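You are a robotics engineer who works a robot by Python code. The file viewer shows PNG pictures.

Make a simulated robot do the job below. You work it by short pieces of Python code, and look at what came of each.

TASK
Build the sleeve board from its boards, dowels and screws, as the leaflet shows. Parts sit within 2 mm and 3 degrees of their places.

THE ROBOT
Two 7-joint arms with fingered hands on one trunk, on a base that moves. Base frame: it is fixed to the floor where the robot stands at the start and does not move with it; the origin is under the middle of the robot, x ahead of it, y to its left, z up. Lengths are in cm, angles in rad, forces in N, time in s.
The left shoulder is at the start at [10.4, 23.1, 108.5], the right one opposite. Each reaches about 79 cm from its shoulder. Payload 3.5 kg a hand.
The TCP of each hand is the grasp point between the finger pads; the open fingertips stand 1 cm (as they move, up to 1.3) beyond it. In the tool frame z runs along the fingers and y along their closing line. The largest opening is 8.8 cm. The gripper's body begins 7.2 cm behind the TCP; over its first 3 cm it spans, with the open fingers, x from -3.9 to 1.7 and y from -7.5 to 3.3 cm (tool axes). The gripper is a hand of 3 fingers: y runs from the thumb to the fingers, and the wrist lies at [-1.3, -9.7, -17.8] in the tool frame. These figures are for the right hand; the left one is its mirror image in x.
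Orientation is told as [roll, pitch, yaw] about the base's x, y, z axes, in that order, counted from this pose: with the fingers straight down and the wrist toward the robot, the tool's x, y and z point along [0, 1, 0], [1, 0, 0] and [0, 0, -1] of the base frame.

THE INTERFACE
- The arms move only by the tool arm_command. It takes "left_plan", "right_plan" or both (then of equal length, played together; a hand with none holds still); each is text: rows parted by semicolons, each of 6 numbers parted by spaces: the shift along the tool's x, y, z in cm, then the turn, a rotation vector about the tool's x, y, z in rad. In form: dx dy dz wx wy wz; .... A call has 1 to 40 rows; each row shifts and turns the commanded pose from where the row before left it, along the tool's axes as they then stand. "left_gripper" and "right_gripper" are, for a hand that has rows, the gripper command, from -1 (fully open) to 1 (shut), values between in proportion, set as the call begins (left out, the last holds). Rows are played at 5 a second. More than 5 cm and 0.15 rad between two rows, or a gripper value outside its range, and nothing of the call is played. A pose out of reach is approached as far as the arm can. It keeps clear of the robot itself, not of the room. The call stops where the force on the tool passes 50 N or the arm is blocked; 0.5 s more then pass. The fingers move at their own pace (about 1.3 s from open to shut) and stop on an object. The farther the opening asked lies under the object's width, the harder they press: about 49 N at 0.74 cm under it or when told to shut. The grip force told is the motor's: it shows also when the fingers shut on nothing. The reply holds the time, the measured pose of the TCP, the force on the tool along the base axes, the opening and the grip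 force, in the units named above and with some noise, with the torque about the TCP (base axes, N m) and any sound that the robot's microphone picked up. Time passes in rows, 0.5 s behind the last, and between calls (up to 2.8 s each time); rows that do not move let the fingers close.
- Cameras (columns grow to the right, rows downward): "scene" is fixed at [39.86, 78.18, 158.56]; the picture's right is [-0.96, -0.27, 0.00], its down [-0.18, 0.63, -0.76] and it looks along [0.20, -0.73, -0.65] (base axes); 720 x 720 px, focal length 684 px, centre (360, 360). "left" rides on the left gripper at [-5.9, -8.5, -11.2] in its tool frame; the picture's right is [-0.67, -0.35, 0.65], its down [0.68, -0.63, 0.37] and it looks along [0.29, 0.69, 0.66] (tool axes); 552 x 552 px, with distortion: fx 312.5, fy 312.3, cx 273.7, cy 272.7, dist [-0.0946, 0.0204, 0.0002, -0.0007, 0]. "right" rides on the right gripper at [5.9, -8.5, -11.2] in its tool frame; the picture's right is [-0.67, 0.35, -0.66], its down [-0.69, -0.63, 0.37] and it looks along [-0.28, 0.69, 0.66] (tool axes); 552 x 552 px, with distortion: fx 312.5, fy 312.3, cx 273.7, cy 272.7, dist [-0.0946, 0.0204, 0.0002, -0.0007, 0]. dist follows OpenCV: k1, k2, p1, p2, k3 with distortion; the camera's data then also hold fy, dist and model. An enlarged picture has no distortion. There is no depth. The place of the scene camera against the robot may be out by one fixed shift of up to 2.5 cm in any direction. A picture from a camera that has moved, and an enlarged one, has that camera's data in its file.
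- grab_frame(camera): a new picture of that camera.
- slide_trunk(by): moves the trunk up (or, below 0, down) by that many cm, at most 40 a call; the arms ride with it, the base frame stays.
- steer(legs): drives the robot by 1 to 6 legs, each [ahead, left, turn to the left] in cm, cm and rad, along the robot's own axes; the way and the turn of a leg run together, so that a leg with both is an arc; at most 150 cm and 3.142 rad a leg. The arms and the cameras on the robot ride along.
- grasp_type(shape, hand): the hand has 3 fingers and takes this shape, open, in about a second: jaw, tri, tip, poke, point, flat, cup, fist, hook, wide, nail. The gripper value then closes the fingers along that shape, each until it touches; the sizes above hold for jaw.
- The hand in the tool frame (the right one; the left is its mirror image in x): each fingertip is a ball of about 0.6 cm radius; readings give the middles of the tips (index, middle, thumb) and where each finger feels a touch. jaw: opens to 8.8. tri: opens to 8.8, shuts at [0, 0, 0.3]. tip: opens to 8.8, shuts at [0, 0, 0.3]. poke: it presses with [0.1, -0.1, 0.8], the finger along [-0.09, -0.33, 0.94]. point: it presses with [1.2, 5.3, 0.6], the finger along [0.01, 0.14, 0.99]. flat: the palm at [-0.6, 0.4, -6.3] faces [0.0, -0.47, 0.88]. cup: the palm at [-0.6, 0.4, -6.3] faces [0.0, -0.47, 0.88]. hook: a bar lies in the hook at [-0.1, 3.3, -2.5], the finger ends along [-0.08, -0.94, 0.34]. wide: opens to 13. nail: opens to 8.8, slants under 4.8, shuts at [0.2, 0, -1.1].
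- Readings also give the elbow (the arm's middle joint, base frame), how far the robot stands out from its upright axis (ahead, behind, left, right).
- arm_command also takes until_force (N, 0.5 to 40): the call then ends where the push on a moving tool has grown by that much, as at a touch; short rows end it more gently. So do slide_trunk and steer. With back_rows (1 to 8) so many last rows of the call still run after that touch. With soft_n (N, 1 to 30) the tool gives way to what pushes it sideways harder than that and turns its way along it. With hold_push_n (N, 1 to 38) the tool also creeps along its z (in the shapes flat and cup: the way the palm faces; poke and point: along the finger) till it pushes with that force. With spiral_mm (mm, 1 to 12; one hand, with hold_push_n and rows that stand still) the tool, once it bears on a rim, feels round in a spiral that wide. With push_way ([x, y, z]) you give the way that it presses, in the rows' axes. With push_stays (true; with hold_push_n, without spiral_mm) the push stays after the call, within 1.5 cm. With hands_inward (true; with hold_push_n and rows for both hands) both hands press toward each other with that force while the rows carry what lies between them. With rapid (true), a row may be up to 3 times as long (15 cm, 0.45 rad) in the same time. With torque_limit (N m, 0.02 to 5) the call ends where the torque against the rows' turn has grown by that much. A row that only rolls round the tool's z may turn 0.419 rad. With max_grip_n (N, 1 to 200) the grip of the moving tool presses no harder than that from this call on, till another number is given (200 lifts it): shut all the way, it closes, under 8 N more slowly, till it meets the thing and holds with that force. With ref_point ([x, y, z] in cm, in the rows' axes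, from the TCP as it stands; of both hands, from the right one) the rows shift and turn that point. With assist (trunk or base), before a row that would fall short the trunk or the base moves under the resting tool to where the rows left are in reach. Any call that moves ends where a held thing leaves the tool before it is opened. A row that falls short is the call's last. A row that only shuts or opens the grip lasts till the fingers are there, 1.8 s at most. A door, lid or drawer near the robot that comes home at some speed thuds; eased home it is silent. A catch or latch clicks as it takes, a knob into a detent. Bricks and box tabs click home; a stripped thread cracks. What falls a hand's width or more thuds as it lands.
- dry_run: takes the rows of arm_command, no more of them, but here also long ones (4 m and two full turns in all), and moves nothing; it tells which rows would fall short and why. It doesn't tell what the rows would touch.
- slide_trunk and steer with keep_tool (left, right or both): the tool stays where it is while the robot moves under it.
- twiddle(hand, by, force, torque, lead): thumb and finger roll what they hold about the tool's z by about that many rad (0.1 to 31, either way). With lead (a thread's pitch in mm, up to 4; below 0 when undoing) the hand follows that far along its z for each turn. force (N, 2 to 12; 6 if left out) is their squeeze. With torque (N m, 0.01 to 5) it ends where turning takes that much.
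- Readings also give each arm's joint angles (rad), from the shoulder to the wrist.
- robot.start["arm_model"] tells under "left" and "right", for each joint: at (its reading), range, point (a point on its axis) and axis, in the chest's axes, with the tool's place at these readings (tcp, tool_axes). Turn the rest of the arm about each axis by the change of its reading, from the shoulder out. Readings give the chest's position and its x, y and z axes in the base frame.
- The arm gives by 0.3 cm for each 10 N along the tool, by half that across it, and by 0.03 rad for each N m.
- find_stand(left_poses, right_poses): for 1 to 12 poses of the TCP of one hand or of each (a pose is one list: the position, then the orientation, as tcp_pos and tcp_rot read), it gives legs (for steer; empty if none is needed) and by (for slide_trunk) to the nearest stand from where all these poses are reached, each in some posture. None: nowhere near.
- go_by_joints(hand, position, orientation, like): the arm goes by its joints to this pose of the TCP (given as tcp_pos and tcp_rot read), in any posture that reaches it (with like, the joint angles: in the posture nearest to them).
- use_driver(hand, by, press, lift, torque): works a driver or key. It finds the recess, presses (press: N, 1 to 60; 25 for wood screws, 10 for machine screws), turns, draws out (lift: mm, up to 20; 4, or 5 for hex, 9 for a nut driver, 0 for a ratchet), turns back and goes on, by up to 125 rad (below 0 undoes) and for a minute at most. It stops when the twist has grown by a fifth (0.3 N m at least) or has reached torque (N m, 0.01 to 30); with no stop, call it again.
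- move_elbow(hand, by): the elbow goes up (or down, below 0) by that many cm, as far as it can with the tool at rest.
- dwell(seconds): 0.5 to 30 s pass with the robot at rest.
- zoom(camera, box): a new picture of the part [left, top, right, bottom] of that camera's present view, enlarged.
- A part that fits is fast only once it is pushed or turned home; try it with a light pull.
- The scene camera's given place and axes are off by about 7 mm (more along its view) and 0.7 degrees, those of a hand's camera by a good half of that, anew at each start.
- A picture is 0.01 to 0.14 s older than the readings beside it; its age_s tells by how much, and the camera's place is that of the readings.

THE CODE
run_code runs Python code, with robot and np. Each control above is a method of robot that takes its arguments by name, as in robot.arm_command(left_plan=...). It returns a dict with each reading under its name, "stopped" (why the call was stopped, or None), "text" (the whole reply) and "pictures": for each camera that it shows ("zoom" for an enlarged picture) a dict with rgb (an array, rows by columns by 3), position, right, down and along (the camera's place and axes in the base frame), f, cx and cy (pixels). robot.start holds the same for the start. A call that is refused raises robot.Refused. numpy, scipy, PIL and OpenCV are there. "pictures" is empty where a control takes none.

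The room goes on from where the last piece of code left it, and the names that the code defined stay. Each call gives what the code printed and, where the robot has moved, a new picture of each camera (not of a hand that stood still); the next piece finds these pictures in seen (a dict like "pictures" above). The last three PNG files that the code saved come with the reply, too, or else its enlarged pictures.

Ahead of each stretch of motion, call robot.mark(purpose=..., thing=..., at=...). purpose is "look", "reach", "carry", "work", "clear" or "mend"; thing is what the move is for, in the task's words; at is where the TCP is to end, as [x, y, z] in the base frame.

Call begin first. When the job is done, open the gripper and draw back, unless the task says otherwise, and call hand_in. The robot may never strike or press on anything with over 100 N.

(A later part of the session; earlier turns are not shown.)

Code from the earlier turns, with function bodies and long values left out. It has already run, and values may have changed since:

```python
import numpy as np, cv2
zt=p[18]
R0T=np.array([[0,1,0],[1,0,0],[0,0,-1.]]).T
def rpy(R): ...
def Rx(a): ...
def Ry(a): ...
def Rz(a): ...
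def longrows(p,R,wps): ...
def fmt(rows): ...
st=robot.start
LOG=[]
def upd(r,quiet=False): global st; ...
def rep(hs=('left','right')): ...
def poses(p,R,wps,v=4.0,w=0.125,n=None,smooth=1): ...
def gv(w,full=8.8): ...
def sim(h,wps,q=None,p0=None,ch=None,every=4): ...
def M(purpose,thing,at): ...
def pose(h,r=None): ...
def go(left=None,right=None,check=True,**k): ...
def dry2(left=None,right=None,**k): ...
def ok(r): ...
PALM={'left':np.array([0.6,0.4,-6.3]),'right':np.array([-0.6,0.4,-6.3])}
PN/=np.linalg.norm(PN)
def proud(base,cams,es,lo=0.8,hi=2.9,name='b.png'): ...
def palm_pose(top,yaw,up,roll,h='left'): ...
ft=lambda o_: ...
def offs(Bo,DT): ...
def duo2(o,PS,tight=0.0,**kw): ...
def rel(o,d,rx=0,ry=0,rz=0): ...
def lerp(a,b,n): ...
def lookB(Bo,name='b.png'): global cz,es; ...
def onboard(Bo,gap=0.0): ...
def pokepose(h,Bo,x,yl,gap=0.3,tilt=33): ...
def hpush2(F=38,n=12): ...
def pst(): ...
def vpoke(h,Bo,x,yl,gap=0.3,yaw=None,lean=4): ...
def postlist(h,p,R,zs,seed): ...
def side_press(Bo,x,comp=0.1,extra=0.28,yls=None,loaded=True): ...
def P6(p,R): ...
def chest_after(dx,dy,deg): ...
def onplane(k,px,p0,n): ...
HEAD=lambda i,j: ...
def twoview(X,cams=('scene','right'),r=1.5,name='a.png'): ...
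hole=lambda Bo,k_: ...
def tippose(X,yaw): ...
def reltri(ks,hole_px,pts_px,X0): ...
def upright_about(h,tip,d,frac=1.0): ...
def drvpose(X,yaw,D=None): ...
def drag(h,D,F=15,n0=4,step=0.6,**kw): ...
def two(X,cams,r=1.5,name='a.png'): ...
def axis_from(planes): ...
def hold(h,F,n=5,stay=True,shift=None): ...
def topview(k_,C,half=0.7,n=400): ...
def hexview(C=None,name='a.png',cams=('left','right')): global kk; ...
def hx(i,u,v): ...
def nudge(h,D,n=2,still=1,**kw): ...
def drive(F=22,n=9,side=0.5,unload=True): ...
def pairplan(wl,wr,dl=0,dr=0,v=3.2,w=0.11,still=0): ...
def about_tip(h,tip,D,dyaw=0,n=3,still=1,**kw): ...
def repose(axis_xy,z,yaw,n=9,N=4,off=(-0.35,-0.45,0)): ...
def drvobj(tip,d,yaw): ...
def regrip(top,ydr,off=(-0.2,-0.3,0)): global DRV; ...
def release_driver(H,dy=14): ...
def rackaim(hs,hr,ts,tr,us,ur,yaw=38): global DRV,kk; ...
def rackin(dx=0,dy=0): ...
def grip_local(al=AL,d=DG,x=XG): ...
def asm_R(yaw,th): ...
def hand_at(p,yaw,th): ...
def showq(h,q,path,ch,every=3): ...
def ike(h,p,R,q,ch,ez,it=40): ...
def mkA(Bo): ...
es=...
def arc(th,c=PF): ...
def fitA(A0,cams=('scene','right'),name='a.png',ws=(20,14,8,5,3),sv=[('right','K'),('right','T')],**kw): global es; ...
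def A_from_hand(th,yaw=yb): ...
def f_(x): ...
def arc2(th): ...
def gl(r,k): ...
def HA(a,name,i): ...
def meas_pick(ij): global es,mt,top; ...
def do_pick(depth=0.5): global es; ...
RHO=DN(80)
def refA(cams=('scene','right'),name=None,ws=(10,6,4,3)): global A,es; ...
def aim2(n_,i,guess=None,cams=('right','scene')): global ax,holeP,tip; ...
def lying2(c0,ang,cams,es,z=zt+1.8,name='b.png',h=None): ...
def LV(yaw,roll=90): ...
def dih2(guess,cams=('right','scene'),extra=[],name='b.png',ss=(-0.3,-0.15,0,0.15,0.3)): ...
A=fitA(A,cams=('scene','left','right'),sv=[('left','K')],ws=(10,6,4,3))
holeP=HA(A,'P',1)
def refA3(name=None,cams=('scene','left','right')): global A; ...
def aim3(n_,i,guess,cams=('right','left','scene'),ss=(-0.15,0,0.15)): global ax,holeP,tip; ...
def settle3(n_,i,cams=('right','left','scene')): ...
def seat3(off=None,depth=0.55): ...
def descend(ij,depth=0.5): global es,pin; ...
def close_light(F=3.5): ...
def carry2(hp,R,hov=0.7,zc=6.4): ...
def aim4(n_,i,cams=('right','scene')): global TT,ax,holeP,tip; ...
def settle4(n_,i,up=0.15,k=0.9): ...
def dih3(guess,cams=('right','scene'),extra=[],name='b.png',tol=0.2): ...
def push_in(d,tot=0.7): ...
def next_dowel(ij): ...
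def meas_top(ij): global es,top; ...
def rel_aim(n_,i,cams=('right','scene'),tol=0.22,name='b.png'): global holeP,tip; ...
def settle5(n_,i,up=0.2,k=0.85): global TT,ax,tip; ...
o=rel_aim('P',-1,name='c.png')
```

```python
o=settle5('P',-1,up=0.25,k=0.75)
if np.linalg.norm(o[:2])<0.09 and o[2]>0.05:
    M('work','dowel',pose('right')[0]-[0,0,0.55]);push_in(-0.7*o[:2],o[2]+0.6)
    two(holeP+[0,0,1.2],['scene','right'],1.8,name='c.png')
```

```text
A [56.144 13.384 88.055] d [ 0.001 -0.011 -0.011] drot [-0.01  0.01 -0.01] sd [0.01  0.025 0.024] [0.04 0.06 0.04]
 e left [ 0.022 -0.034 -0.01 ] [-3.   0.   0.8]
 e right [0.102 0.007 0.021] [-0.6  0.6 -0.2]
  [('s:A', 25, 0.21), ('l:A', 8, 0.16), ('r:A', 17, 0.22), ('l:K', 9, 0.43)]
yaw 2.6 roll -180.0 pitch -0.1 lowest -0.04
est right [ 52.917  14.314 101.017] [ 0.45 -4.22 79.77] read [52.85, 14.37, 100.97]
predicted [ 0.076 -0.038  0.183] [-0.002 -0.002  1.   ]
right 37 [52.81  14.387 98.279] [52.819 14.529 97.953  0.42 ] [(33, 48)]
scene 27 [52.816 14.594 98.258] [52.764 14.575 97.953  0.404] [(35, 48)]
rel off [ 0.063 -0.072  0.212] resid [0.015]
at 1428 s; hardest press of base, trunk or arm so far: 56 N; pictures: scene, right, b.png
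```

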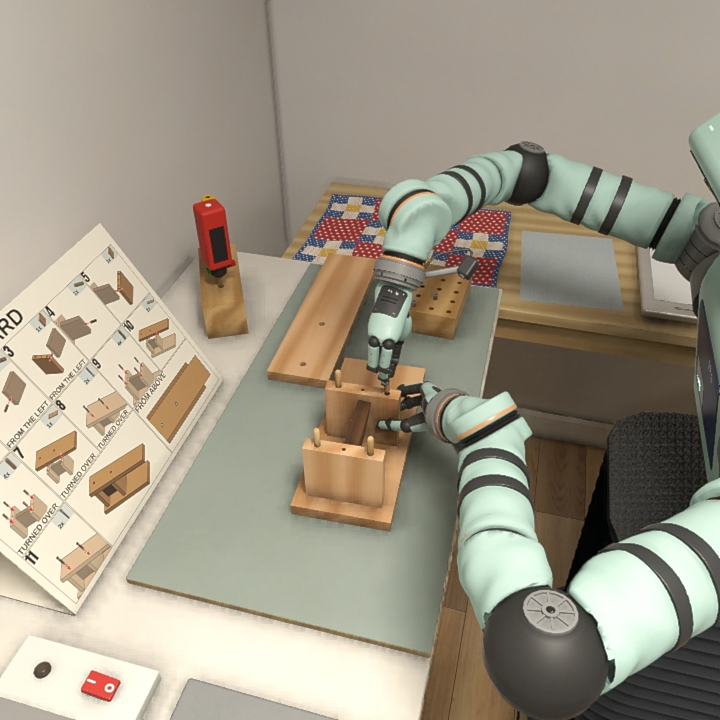

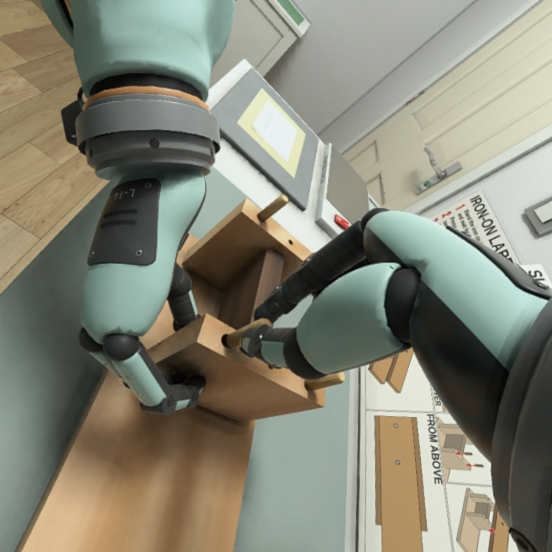

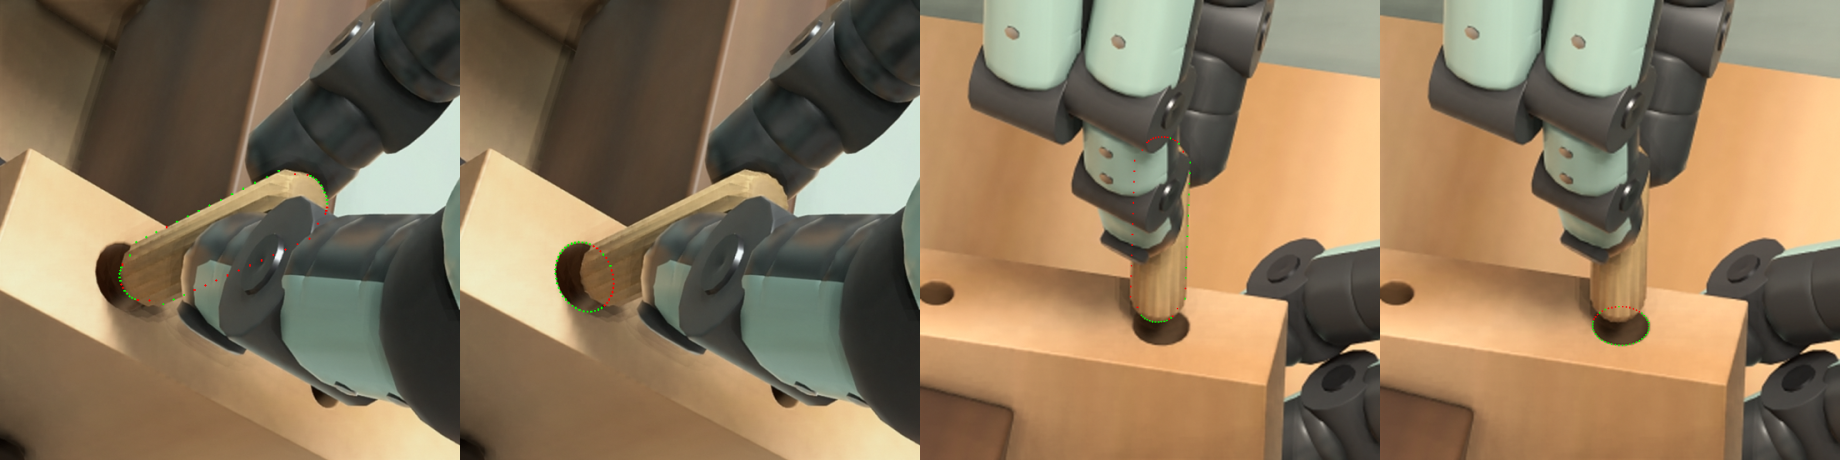

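```python
M('work','dowel',pose('right')[0]-[0,0,0.55]);push_in([-0.055,0.07],0.82)
two(holeP+[0,0,1.2],['scene','right'],1.8,name='c.png');
```

```text
went 0.63 [-0.7, -1.6, 0.3] stopped in row 7 (right hand): the force on the tool changed by as much as was asked; the commanded pose now lies on the row's line, as far along as the tool got [[0.14, 0.53, 0.28], None, [-0.01, -0.32, 0.31]]
at 1430 s; hardest press of base, trunk or arm so far: 56 N; pictures: scene, right, c.png
```

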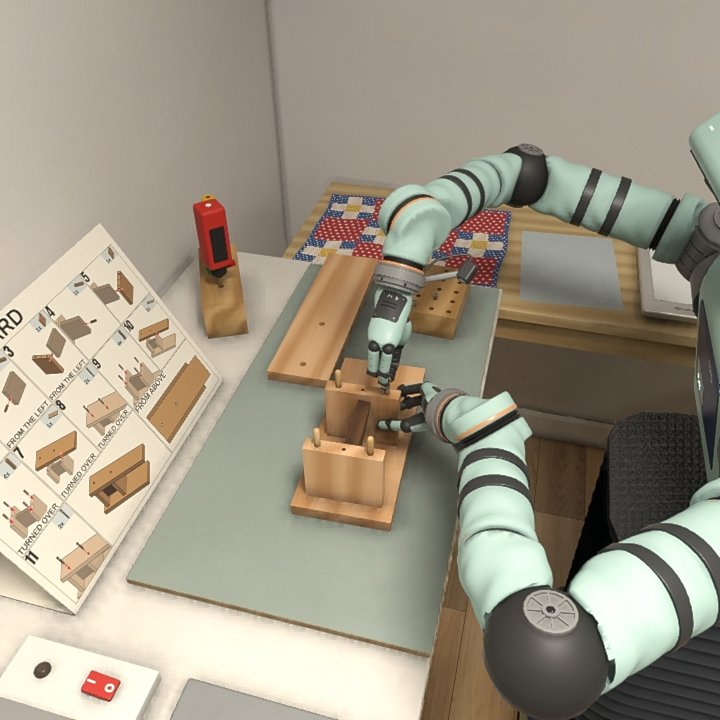

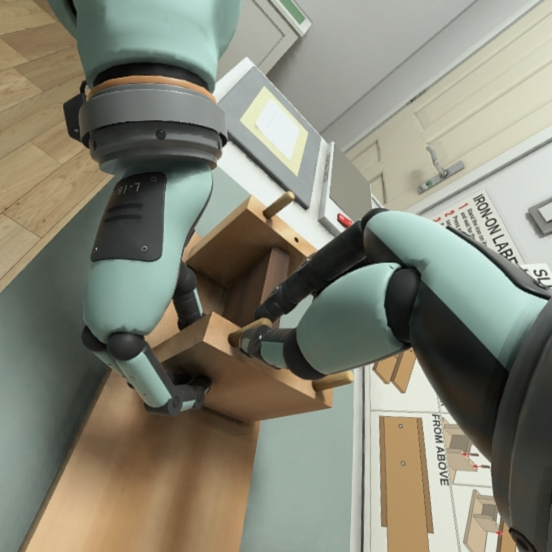

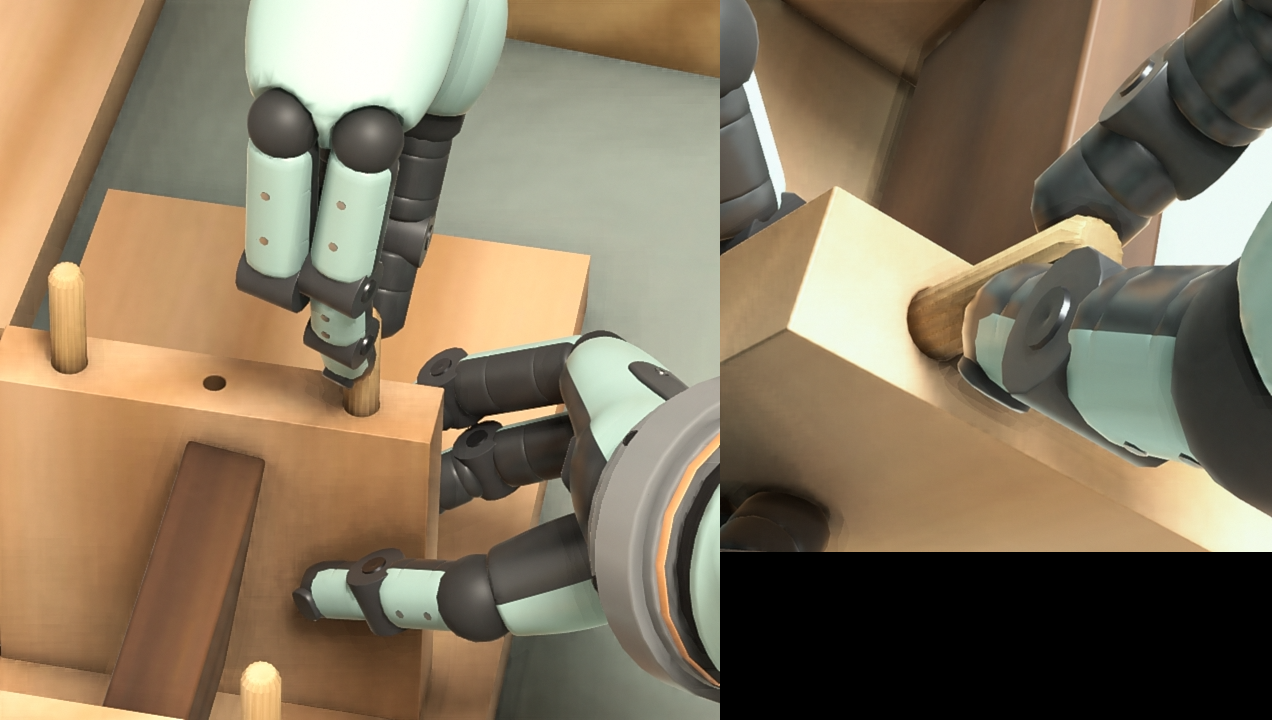

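```python
FT=np.array(eval(gl(LOG[230],'left_fingertips')));print(FT,PN)
for i in (176,185,227,230,233,234,237,238,241): print(i,gl(LOG[i],'left_tcp_pos'),np.degrees(eval(gl(LOG[i],'left_tcp_rot'))).round(1),gl(LOG[i],'left_contact_force'),gl(LOG[i],'left_ft_torque'),gl(LOG[i],'left_touch'),gl(LOG[i],'left_elbow'))
for yw,up,rl in ((-60,1,8),(-60,-4,8),(-70,1,8)):
    p,R=palm_pose(np.zeros(3),yw,up,rl);print(yw,up,rl,np.degrees(rpy(R)).round(1),'tcp',p,'tips',(p+FT@R.T).round(1).tolist(),'cam',(p+R@[-5.9,-8.5,-11.2]).round(1),'wrist',(p+R@[1.3,-9.7,-17.8]).round(1))
for i in range(160,245):
    if 'palm' in LOG[i]['text']: print(i,[l for l in LOG[i]['text'].split('\n') if 'palm' in l])
```

```text
[[-0.94  8.21 -2.15]
 [ 0.97  8.88 -1.6 ]
 [-3.41  4.79 -3.98]] [ 0.    -0.471  0.882]
176 [46.23, 15.09, 91.76] [  -8.1  -30.  -101.3] [2.1, 0.5, 28.8] [0.54, -0.62, -0.03] None [35.73, 49.11, 116.41]
185 [52.45, 15.02, 91.62] [-15.8 -31.7 -97.7] [7.0, -2.4, 27.7] [0.89, -0.22, -0.32] None [38.96, 45.38, 113.88]
227 [54.34, 4.37, 91.01] [ -1.  -27.  -59.8] [7.5, -0.7, 21.6] [0.59, 1.06, -0.19] [-, -, [-1.46, -0.9, -6.62]] [39.4, 44.39, 115.04]
230 [49.46, 4.38, 91.36] [ -7.4 -27.9 -58.4] [2.4, -1.0, 35.6] [1.04, -0.02, -0.05] None [38.4, 46.53, 113.0]
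233 [56.32, 4.68, 90.97] [ -7.9 -27.  -58.3] [8.1, -4.0, 36.7] [1.39, 0.45, -0.29] [-, -, [-1.5, -0.8, -6.12]] [39.15, 44.79, 113.45]
234 [56.37, 4.73, 90.89] [ -7.7 -27.  -58.2] [6.5, -5.3, 43.1] [1.57, 0.45, -0.2] [-, -, [-1.41, -0.77, -6.12]] [39.17, 44.69, 113.68]
237 [55.54, 5.05, 91.09] [ -9.3 -23.1 -59.4] [5.3, -1.1, 38.7] [0.92, -0.09, -0.12] None [39.46, 43.29, 116.93]
238 [55.59, 5.08, 90.58] [ -9.9 -22.5 -59.2] [7.6, -2.3, 38.5] [1.12, 0.36, -0.2] [-, -, [-1.55, -0.25, -5.95]] [39.35, 43.27, 116.41]
241 [49.04, 4.98, 90.68] [ -9.4 -24.3 -57.8] [4.6, -1.2, 36.6] [1.04, 0.52, -0.13] [-, -, [-1.26, -0.18, -6.11]] [38.58, 46.69, 114.23]
-60 1 8 [ -9.1 -28.8 -55.7] tcp [-0.346 -2.975 -5.56 ] tips [[2.6, -8.3, 0.4], [4.7, -8.2, -0.0], [-1.5, -6.2, 0.7]] cam [-11.1   5.7   0.9] wrist [-6.5 13.3  5. ]
-60 -4 8 [ -8.7 -23.8 -55.9] tcp [-0.593 -2.547 -5.775] tips [[2.6, -8.3, -0.4], [4.6, -8.1, -0.9], [-1.4, -6.2, 0.2]] cam [-11.1   5.6   1.7] wrist [-6.2 12.9  6.2]
-70 1 8 [ -9.1 -28.8 -65.7] tcp [-0.857 -2.87  -5.56 ] tips [[1.1, -8.7, 0.4], [3.2, -8.8, -0.0], [-2.5, -5.9, 0.7]] cam [-10.    7.5   0.9] wrist [-4.  14.2  5. ]
at 1430 s; hardest press of base, trunk or arm so far: 56 N; pictures: none, as the robot has not moved
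```

```python
pr,Rr=pose('right');pl,Rl=pose('left')
vw=(np.array([57,-5,104.]),Rz(78)@Ry(-22)@R0T);back=pl-Rl[:,2]*8.5+[0,0,0.5]
M('clear','dowel',vw[0])
r=ok(upd(robot.arm_command(right_plan=fmt([np.zeros(6)]),right_gripper=gv(2.2,8.2),max_grip_n=32),True))
r=ok(go(right=[(pr+[0,0,1.8],Rr,1.2),(pr+[0,-1,3.5],Rr,2.5),vw],quiet=True))
M('clear','post',back)
r=ok(upd(robot.arm_command(left_plan=fmt([np.zeros(6)]*2),left_gripper=gv(4.2)),True))
r=ok(go(left=[(pl-Rl[:,2]*2,Rl,1.2),(back,Rl,2.5)]))
refA(name='a.png')
TOP={}
for n_ in 'QP':
    for i in (-1,1): TOP[n_,i]=proud(HA(A,n_,i),['scene','right'],es,lo=1.8,name=None)
```

```text
left hand would fall short: row 6 (row 6: joint 4 at its end (1 is at the shoulder); short by 1.3 cm and 0.0 rad; another posture of the arm reaches the last pose; with assist the robot looks for a place from which the rows are in reach)
left fingertips at the last pose, as now bent (base frame): [[46.0, 11.8, 98.1], [46.8, 11.8, 99.4], [46.1, 17.3, 98.7]]
Traceback (most recent call last):
  File "code514", line 8, in <module>
    r=ok(go(left=[(pl-Rl[:,2]*2,Rl,1.2),(back,Rl,2.5)]))
         ~~^^^^^^^^^^^^^^^^^^^^^^^^^^^^^^^^^^^^^^^^^^^^
  File "code35", line 6, in go
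    if not t.startswith('every'): print(t); raise RuntimeError('dry run falls short')
                                            ^^^^^^^^^^^^^^^^^^^^^^^^^^^^^^^^^^^^^^^^^
RuntimeError: dry run falls short
at 1437 s; hardest press of base, trunk or arm so far: 56 N; pictures: scene, right, left
```

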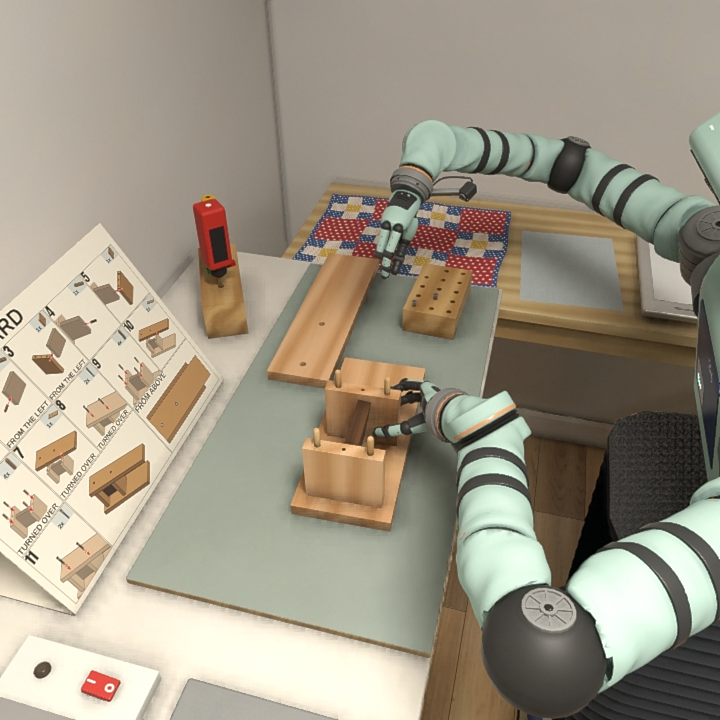

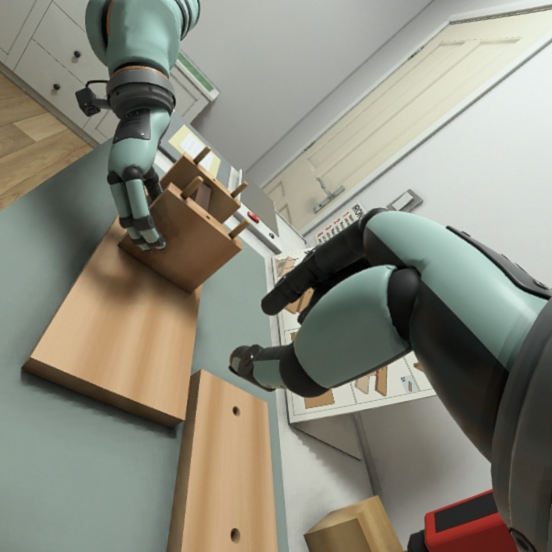

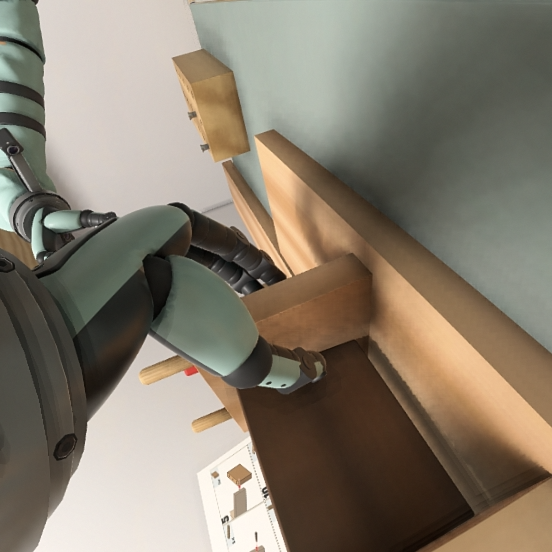

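```python
refA(name='a.png')
TOP={}
for n_ in 'QP':
    for i in (-1,1): TOP[n_,i]=proud(HA(A,n_,i),['scene','right'],es,lo=1.8,name=None)
pp,Rp=palm_pose(TOP['Q',-1],-62,0,8)
wp=[(pl-Rl[:,2]*4.2,Rl,1.5),(np.array([49,14.5,101.5]),Rz(-80)@Ry(-8)@Rx(35)@R0T,2.5),(pp+[-1,-2,10.5],Rp)]
print(wp[-1][0],dry2(left=wp)[:200]);q=sim('left',wp,every=3)
for n_,i,yw in (('Q',-1,-62),('Q',1,-62),('P',1,-66),('P',-1,-62)):
    p_,R_=palm_pose(TOP[n_,i],yw,0,8);q=sim('left',[(p_-[0,0,2],R_)],q=q,every=99)
```

```text
A [56.141 13.381 88.055] d [-0.003 -0.003  0.   ] drot [ 0.   -0.   -0.02] sd [0.007 0.007 1.   ] [5.73 5.73 0.04]
 e right [ 0.099  0.077 -0.03 ] [-0.7  0.5 -0.4]
  [('s:A', 25, 0.18), ('r:A', 17, 0.25)]
proud 2.76 [ 0.026 -0.054] [(34, 74), (73, 74)]
proud 2.74 [ 0.025 -0.021] [(50, 74), (66, 74)]
proud 2.75 [ 0.01  -0.035] [(45, 74), (51, 74)]
proud 2.72 [ 0.011 -0.041] [(63, 74), (70, 74)]
[ 50.819  20.402 105.596] every row is in reach
left fingertips at the last pose, as now bent (base frame): [[51.7, 17.9, 106.6], [53.0, 18.6, 106.4], [49.6, 22.4, 104.2]]
0 [51.6 14.4 94.4] q [ 1.58  1.27 -1.36  2.38  0.69 -0.86  0.36] elb [ 31.  52. 111.] wr [ 37.  24. 105.] err 0.000
3 [49.3 14.5 97.8] q [ 1.72  1.34 -1.34  2.43  0.96 -0.88  0.41] elb [ 30.  52. 114.] wr [ 36.  24. 110.] err 0.000
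6 [ 49.2  15.2 102. ] q [ 1.88  1.42 -1.34  2.3   1.47 -0.76  0.31] elb [ 28.  53. 117.] wr [ 39.  26. 116.] err 0.000
9 [ 50.   17.8 103.8] q [ 1.82  1.53 -1.32  2.16  2.01 -0.59 -0.06] elb [ 25.  55. 117.] wr [ 42.  31. 117.] err 0.000
12 [ 50.8  20.4 105.6] q [ 1.65  1.58 -1.19  2.02  2.58 -0.63 -0.34] elb [ 24.  56. 115.] wr [ 45.  37. 116.] err 0.000
0 [ 51.1  20.9 102.5] q [ 1.56  1.58 -1.19  2.03  2.59 -0.58 -0.44] elb [ 24.  56. 114.] wr [ 46.  37. 113.] err 0.000
3 [51.8 22.4 93.1] q [ 1.29  1.51 -1.16  1.98  2.64 -0.47 -0.77] elb [ 25.  56. 110.] wr [ 46.  39. 104.] err 0.000
0 [55.1 22.6 93.1] q [ 1.31  1.42 -1.15  1.84  2.66 -0.56 -0.77] elb [ 27.  55. 109.] wr [ 50.  39. 104.] err 0.000
1 [58.4 22.7 93.1] q [ 1.34  1.33 -1.15  1.68  2.69 -0.64 -0.77] elb [ 29.  54. 108.] wr [ 53.  39. 104.] err 0.000
0 [58.5 19.1 93.1] q [ 1.41  1.27 -1.2   1.69  2.62 -0.59 -0.71] elb [ 31.  53. 108.] wr [ 53.  36. 104.] err 0.000
2 [58.7 12.  93.1] q [ 1.54  1.11 -1.31  1.67  2.5  -0.49 -0.61] elb [ 34.  49. 108.] wr [ 54.  29. 104.] err 0.000
0 [55.5 11.8 93.1] q [ 1.61  1.2  -1.43  1.85  2.38 -0.31 -0.52] elb [ 33.  50. 110.] wr [ 51.  28. 104.] err 0.000
1 [52.3 11.6 93.1] q [ 1.77  1.26 -1.66  2.02  2.23 -0.1  -0.4 ] elb [ 32.  50. 114.] wr [ 47.  28. 104.] err 0.000
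at 1437 s; hardest press of base, trunk or arm so far: 56 N; pictures: scene, a.png
```

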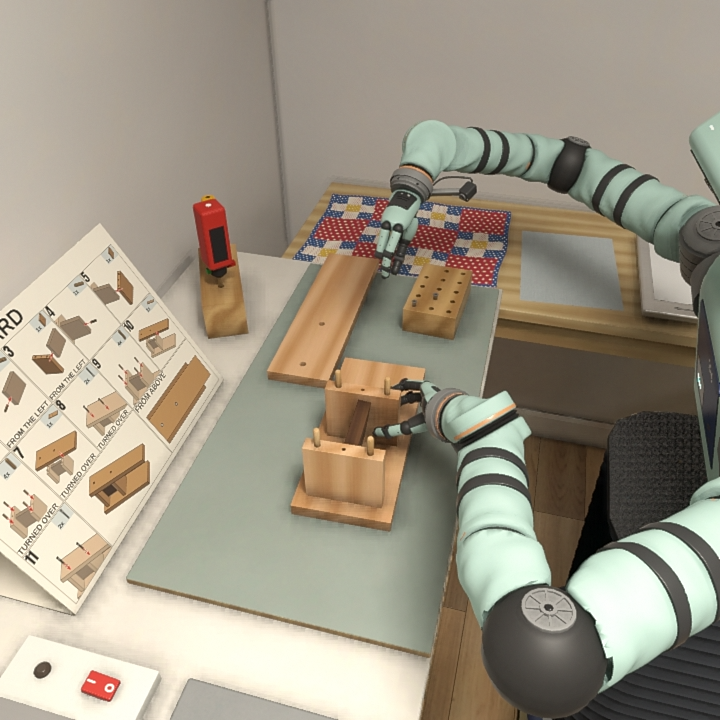

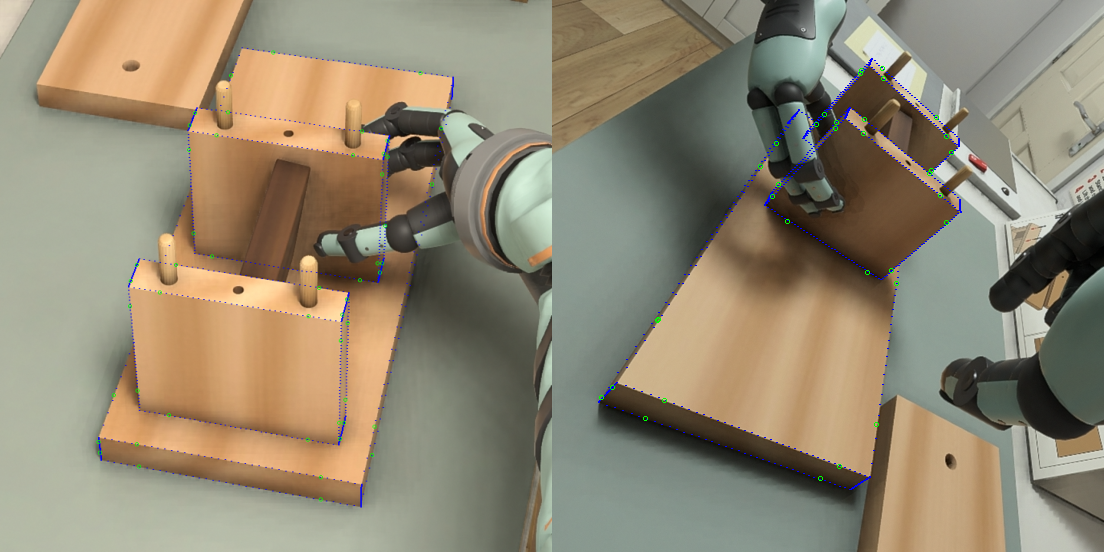

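```python
M('reach','dowel',pp+[0,0,0.2])
r=ok(go(left=wp,quiet=True));r=upd(robot.grasp_type(shape='flat',hand='left'),True);st.pop('left_touch',None)
r=ok(go(left=[(pp+[0,0,2.5],Rp,3),(pp+[0,0,0.1],Rp,1.0)]))
def pstate(h='left'):
    p,R=pose(h);F_=np.array(st[h+'_contact_force']);M_=np.array(st[h+'_ft_torque'])*100;pq=p+R@PALM[h];dz=pq[2]+0.55-p[2]
    print('palm over post %.2f'%(pq[2]+0.55-zt-10.8),'contact at',(p[:2]+np.array([(-M_[1]+dz*F_[0])/F_[2],(M_[0]+dz*F_[1])/F_[2]])).round(2),'F',F_,np.degrees(rpy(R)).round(1),gl(LOG[-1],h+'_touch'))
def ppress(F=36,n=11):
    M('work','dowel',pose('left')[0]-[0,0,1.8]);R_=pose('left')[1]
    r=ok(upd(robot.arm_command(left_plan=fmt([np.zeros(6)]*n),hold_push_n=F,push_way=list(R_.T@np.array([0,0,-1.]))),True));print(st['clock'],r['stopped'],[l for l in r['text'].split('\n') if 'heard' in l]);pstate()
ppress();print(TOP['Q',-1])
two(HA(A,'Q',-1)+[0,0,1],['scene','right','left'],4,name='b.png');
```

```text
rows 8
t 1443.4 stopped: None
  left [51.69, 22.28, 95.36] [ -9.3 -28.1 -57.5] F [-0.7, 1.0, 0.4] M [-0.01, 0.03, 0.02] w 8.05 gf 0.0 elb [23.66, 56.68, 110.32] q [ 1.28  1.53 -1.08  2.01  2.58 -0.5  -0.65]
  | left joints allow a turn about the tool's z of: [1.222, -0.175]
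  | hardest press of base, trunk or arm so far: 56 N
  | stops so far: 6, the hardest at 54 N
1445.7 None []
palm over post 1.52 contact at [52.18 25.52] F [ 0.8  0.2 32. ] [ -7.6 -27.4 -58.2] None
[ 52.314  25.277 100.702]
at 1446 s; hardest press of base, trunk or arm so far: 56 N; pictures: scene, left, b.png
```

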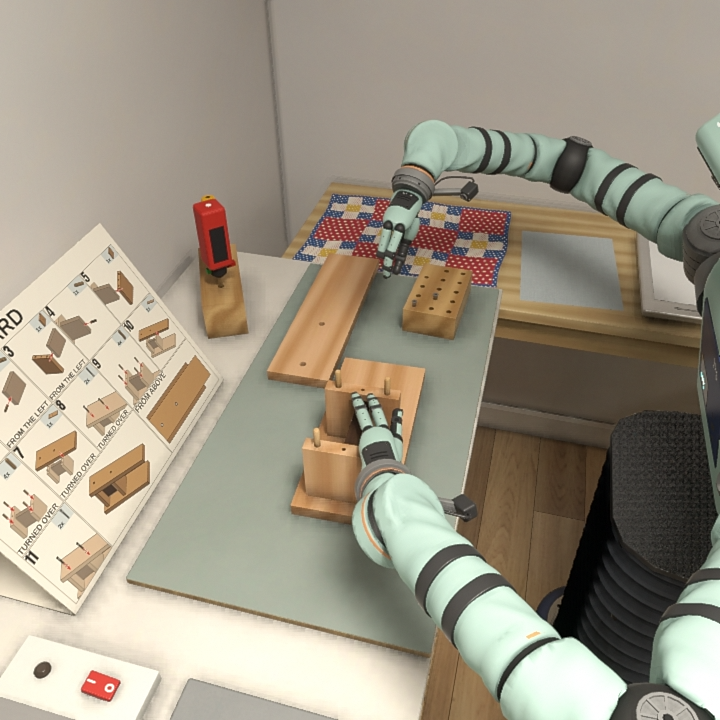

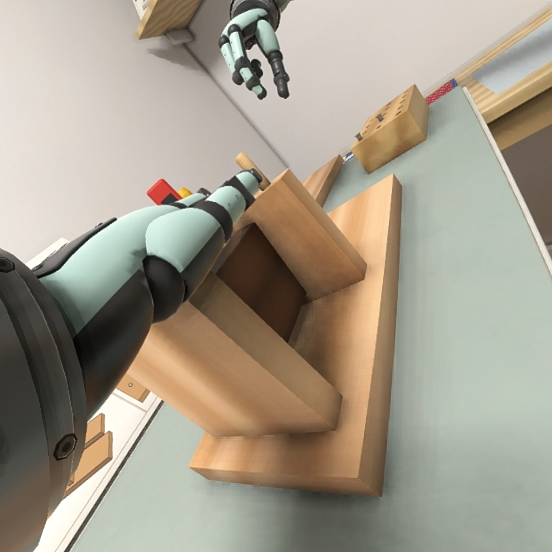

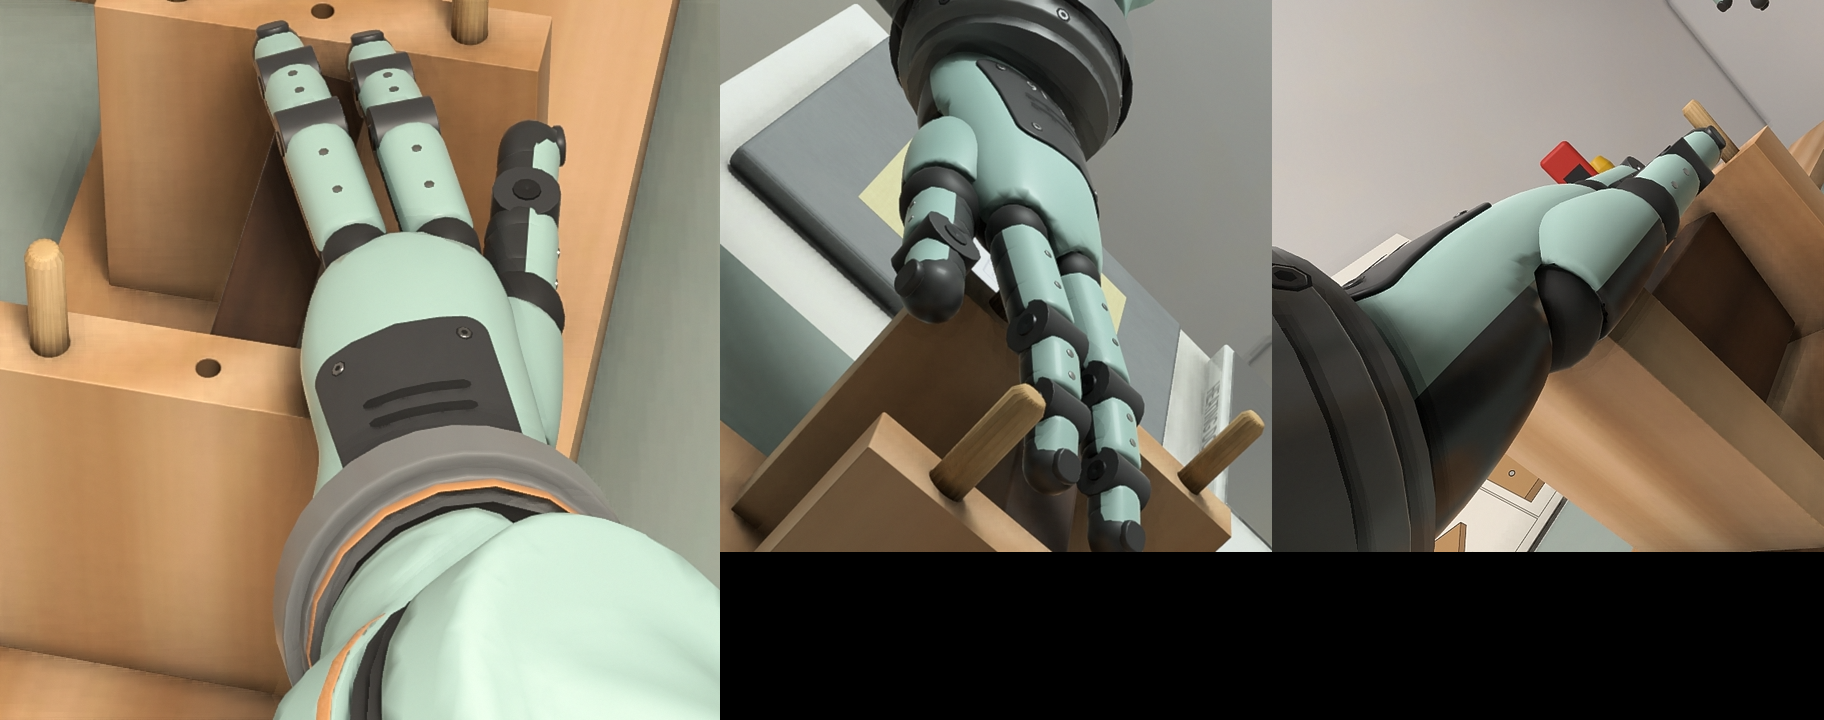

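```python
def finish(Ft=44):
    F0=np.linalg.norm(st['left_contact_force']);d=float(np.clip((Ft-F0)/13.5,0.1,1.1));n=int(np.ceil(d/0.15))
    r=nudge('left',[0,0,-d],n=n,still=1);print(d,r['stopped'],[l for l in r['text'].split('\n') if 'heard' in l]);pstate()
finish()
```

```text
0.888101982468932 None []
palm over post 0.95 contact at [52.43 25.25] F [ 2.3 -0.9 45. ] [ -7.2 -27.2 -58.2] None
at 1447 s; hardest press of base, trunk or arm so far: 56 N; pictures: scene, left
```

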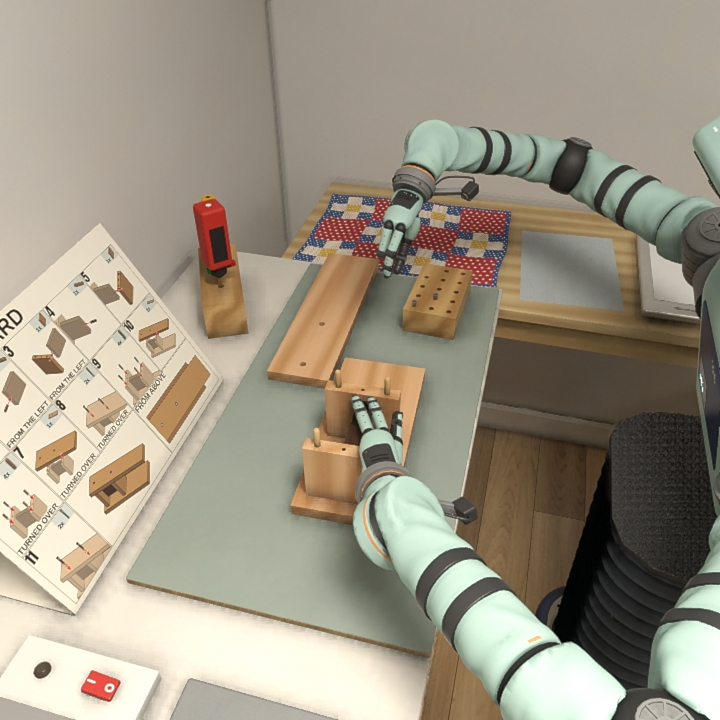

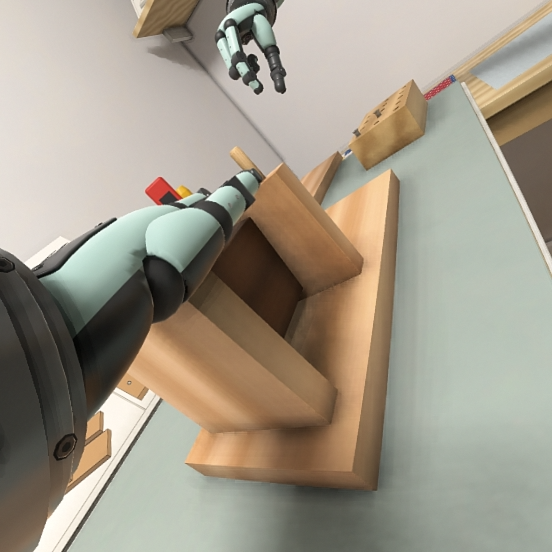

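```python
def relmove(h,Rc,ds,**kw):
    PS=poses(np.zeros(3),Rc,[(np.array(d[0],float),d[2] if len(d)>2 else Rc,d[1]) for d in ds]);rows=longrows(np.zeros(3),Rc,PS)
    t=robot.dry_run(**{h+'_plan':fmt(rows)})['text'];assert t.startswith('every'),t
    return ok(upd(robot.arm_command(**{h+'_plan':fmt(rows)},**kw),True))
def hop(a,b,over):
    d=TOP[b]-TOP[a];d[2]=0;pc=over-0.036*st['left_contact_force'][2];M('reach','dowel',pose('left')[0]+d+[0,0,3.3-over])
    relmove('left',Rp,[([0,0,4.9-pc],1.6),(d+[0,0,4.9-pc],2.5),(d+[0,0,3.3-pc],1.2)]);st.pop('left_touch',None);rep(('left',))
    print('wanted',palm_pose(TOP[b],-62,0,8)[0])
hop(('Q',-1),('Q',1),0.95)
refA();proud(HA(A,'Q',-1),['scene','right'],es,lo=0.7,hi=1.8)
```

```text
t 1449.7 stopped: None
  left [58.21, 22.68, 95.08] [ -9.1 -28.  -57.4] F [0.1, 0.0, -0.8] M [0.04, -0.01, -0.03] w 8.05 gf 0.1 elb [28.08, 54.46, 106.68] q [ 1.28  1.35 -0.99  1.72  2.57 -0.7  -0.59]
  | left joints allow a turn about the tool's z of: [1.222, -0.349]
  | hardest press of base, trunk or arm so far: 56 N
  | stops so far: 6, the hardest at 54 N
wanted [58.411 22.737 95.07 ]
A [56.145 13.395 88.055] d [0.004 0.014 0.   ] drot [-0.   -0.    0.03] sd [0.008 0.01  1.   ] [5.73 5.73 0.04]
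 e right [0.029 0.105 0.009] [-1.1 -0.7 -0.4]
  [('s:A', 16, 0.17), ('r:A', 17, 0.24)]
proud 1.03 [ 0.02  -0.049] [(36, 74), (73, 74)]
at 1450 s; hardest press of base, trunk or arm so far: 56 N; pictures: scene, left, b.png
```

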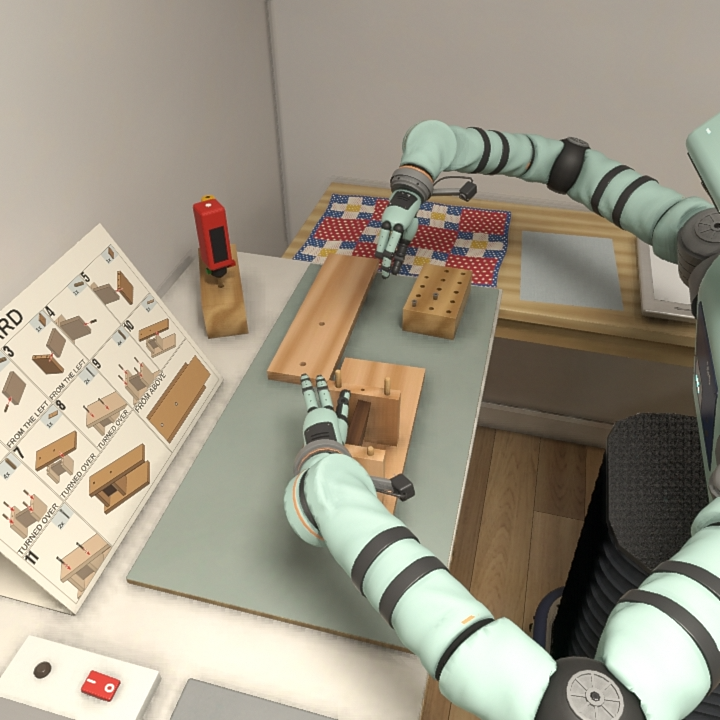

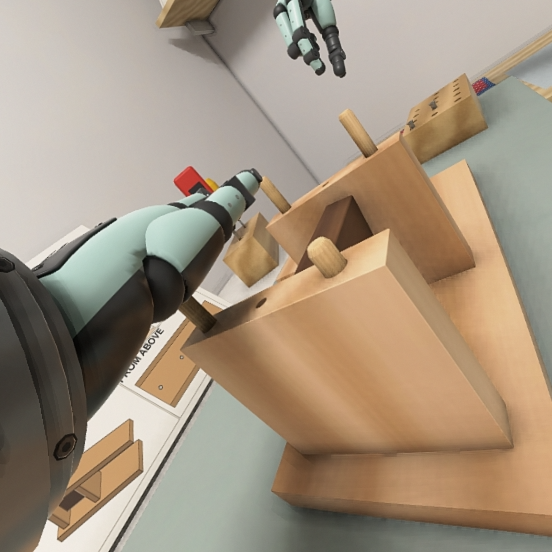

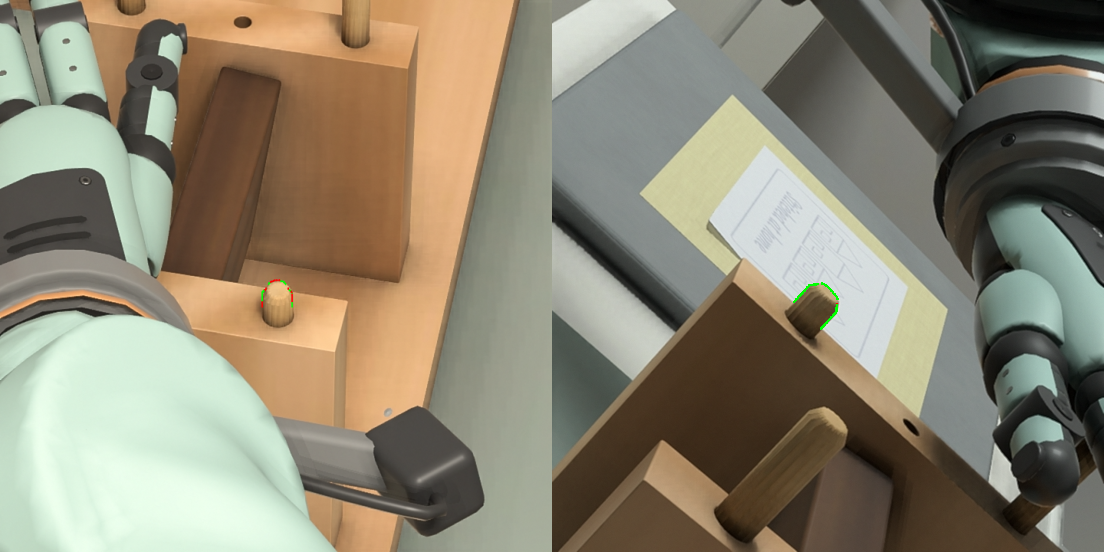

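```python
ppress(38,12);print(TOP['Q',1])
```

```text
1452.3 None []
palm over post 1.34 contact at [58.85 25.37] F [ 1.3 -0.4 36.7] [ -7.4 -27.6 -58.2] None
[ 58.906  25.612 100.677]
at 1452 s; hardest press of base, trunk or arm so far: 56 N; pictures: scene, left
```

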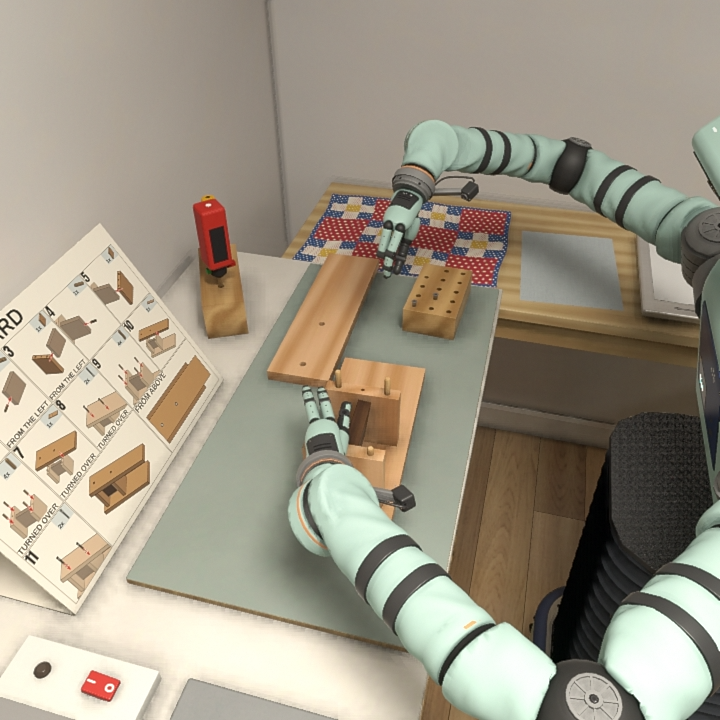

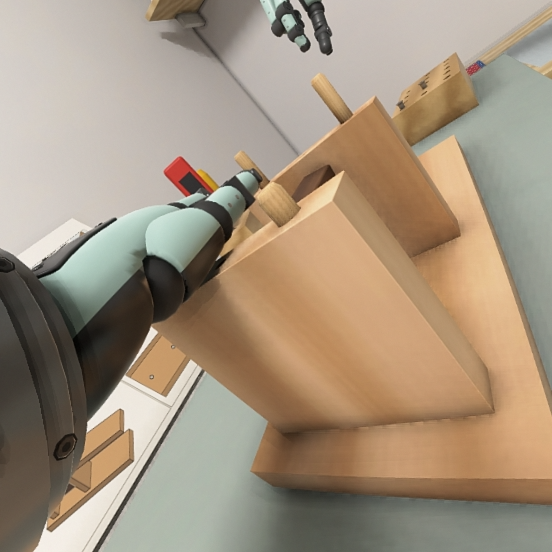

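```python
finish(42)
def pover(): p,R=pose('left');return (p+R@PALM['left'])[2]+0.55-zt-10.8
hop(('Q',1),('P',1),pover())
refA();proud(HA(A,'Q',1),['scene','left'],es,lo=0.7,hi=1.8)
```

```text
0.39072624364097797 None []
palm over post 1.18 contact at [58.85 25.45] F [ 2.1  0.4 40.3] [ -7.3 -27.4 -58.1] None
t 1455.6 stopped: None
  left [58.76, 11.96, 94.74] [ -9.2 -28.  -57.5] F [-0.1, -0.1, 2.0] M [0.08, 0.0, -0.03] w 8.05 gf 0.2 elb [33.56, 49.54, 108.15] q [ 1.52  1.14 -1.23  1.75  2.2  -0.46 -0.29]
  | left joints allow a turn about the tool's z of: [1.745, -0.175]
  | hardest press of base, trunk or arm so far: 56 N
  | stops so far: 6, the hardest at 54 N
wanted [58.892 11.929 95.068]
A [56.14  13.376 88.055] d [-0.006 -0.018 -0.   ] drot [ 0.    0.   -0.03] sd [0.009 0.01  1.   ] [5.73 5.73 0.05]
 e right [0.078 0.059 0.074] [-0.8  0.4 -0. ]
  [('s:A', 14, 0.25), ('r:A', 16, 0.14)]
proud 1.15 [ 0.009 -0.001] [(52, 74), (0, 74)]
at 1456 s; hardest press of base, trunk or arm so far: 56 N; pictures: scene, left, b.png
```

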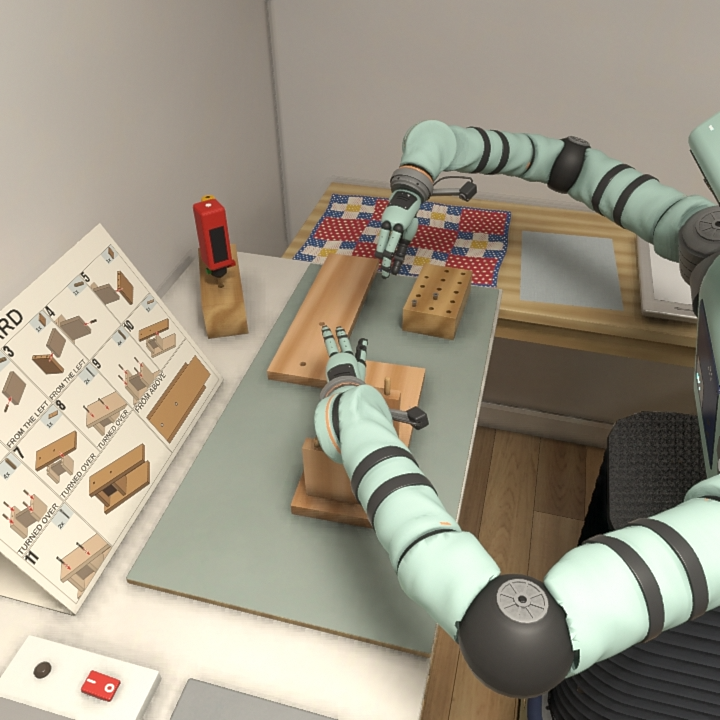

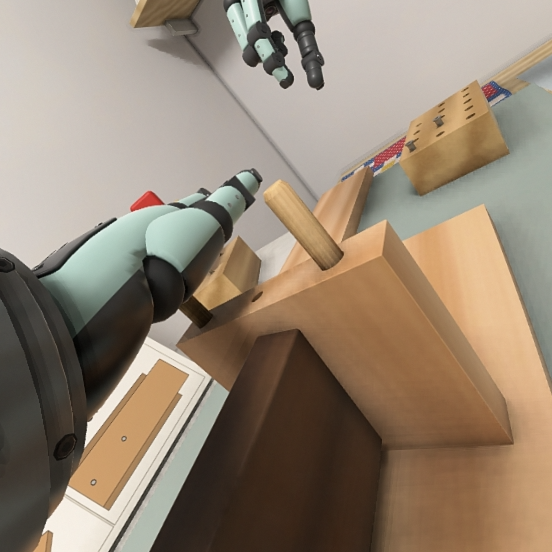

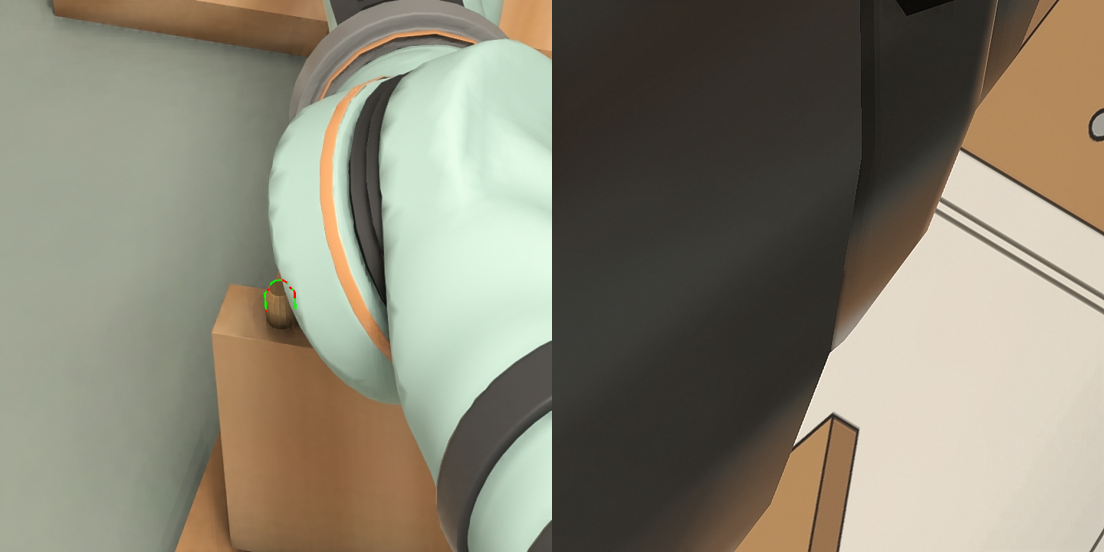

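```python
ppress(38,12);print(TOP['P',1])
```

```text
1458.1 None []
palm over post 1.24 contact at [59.4  14.62] F [ 0.9 -1.6 36.6] [ -7.6 -27.5 -58. ] None
[ 59.387  14.804 100.674]
at 1458 s; hardest press of base, trunk or arm so far: 56 N; pictures: scene, left
```

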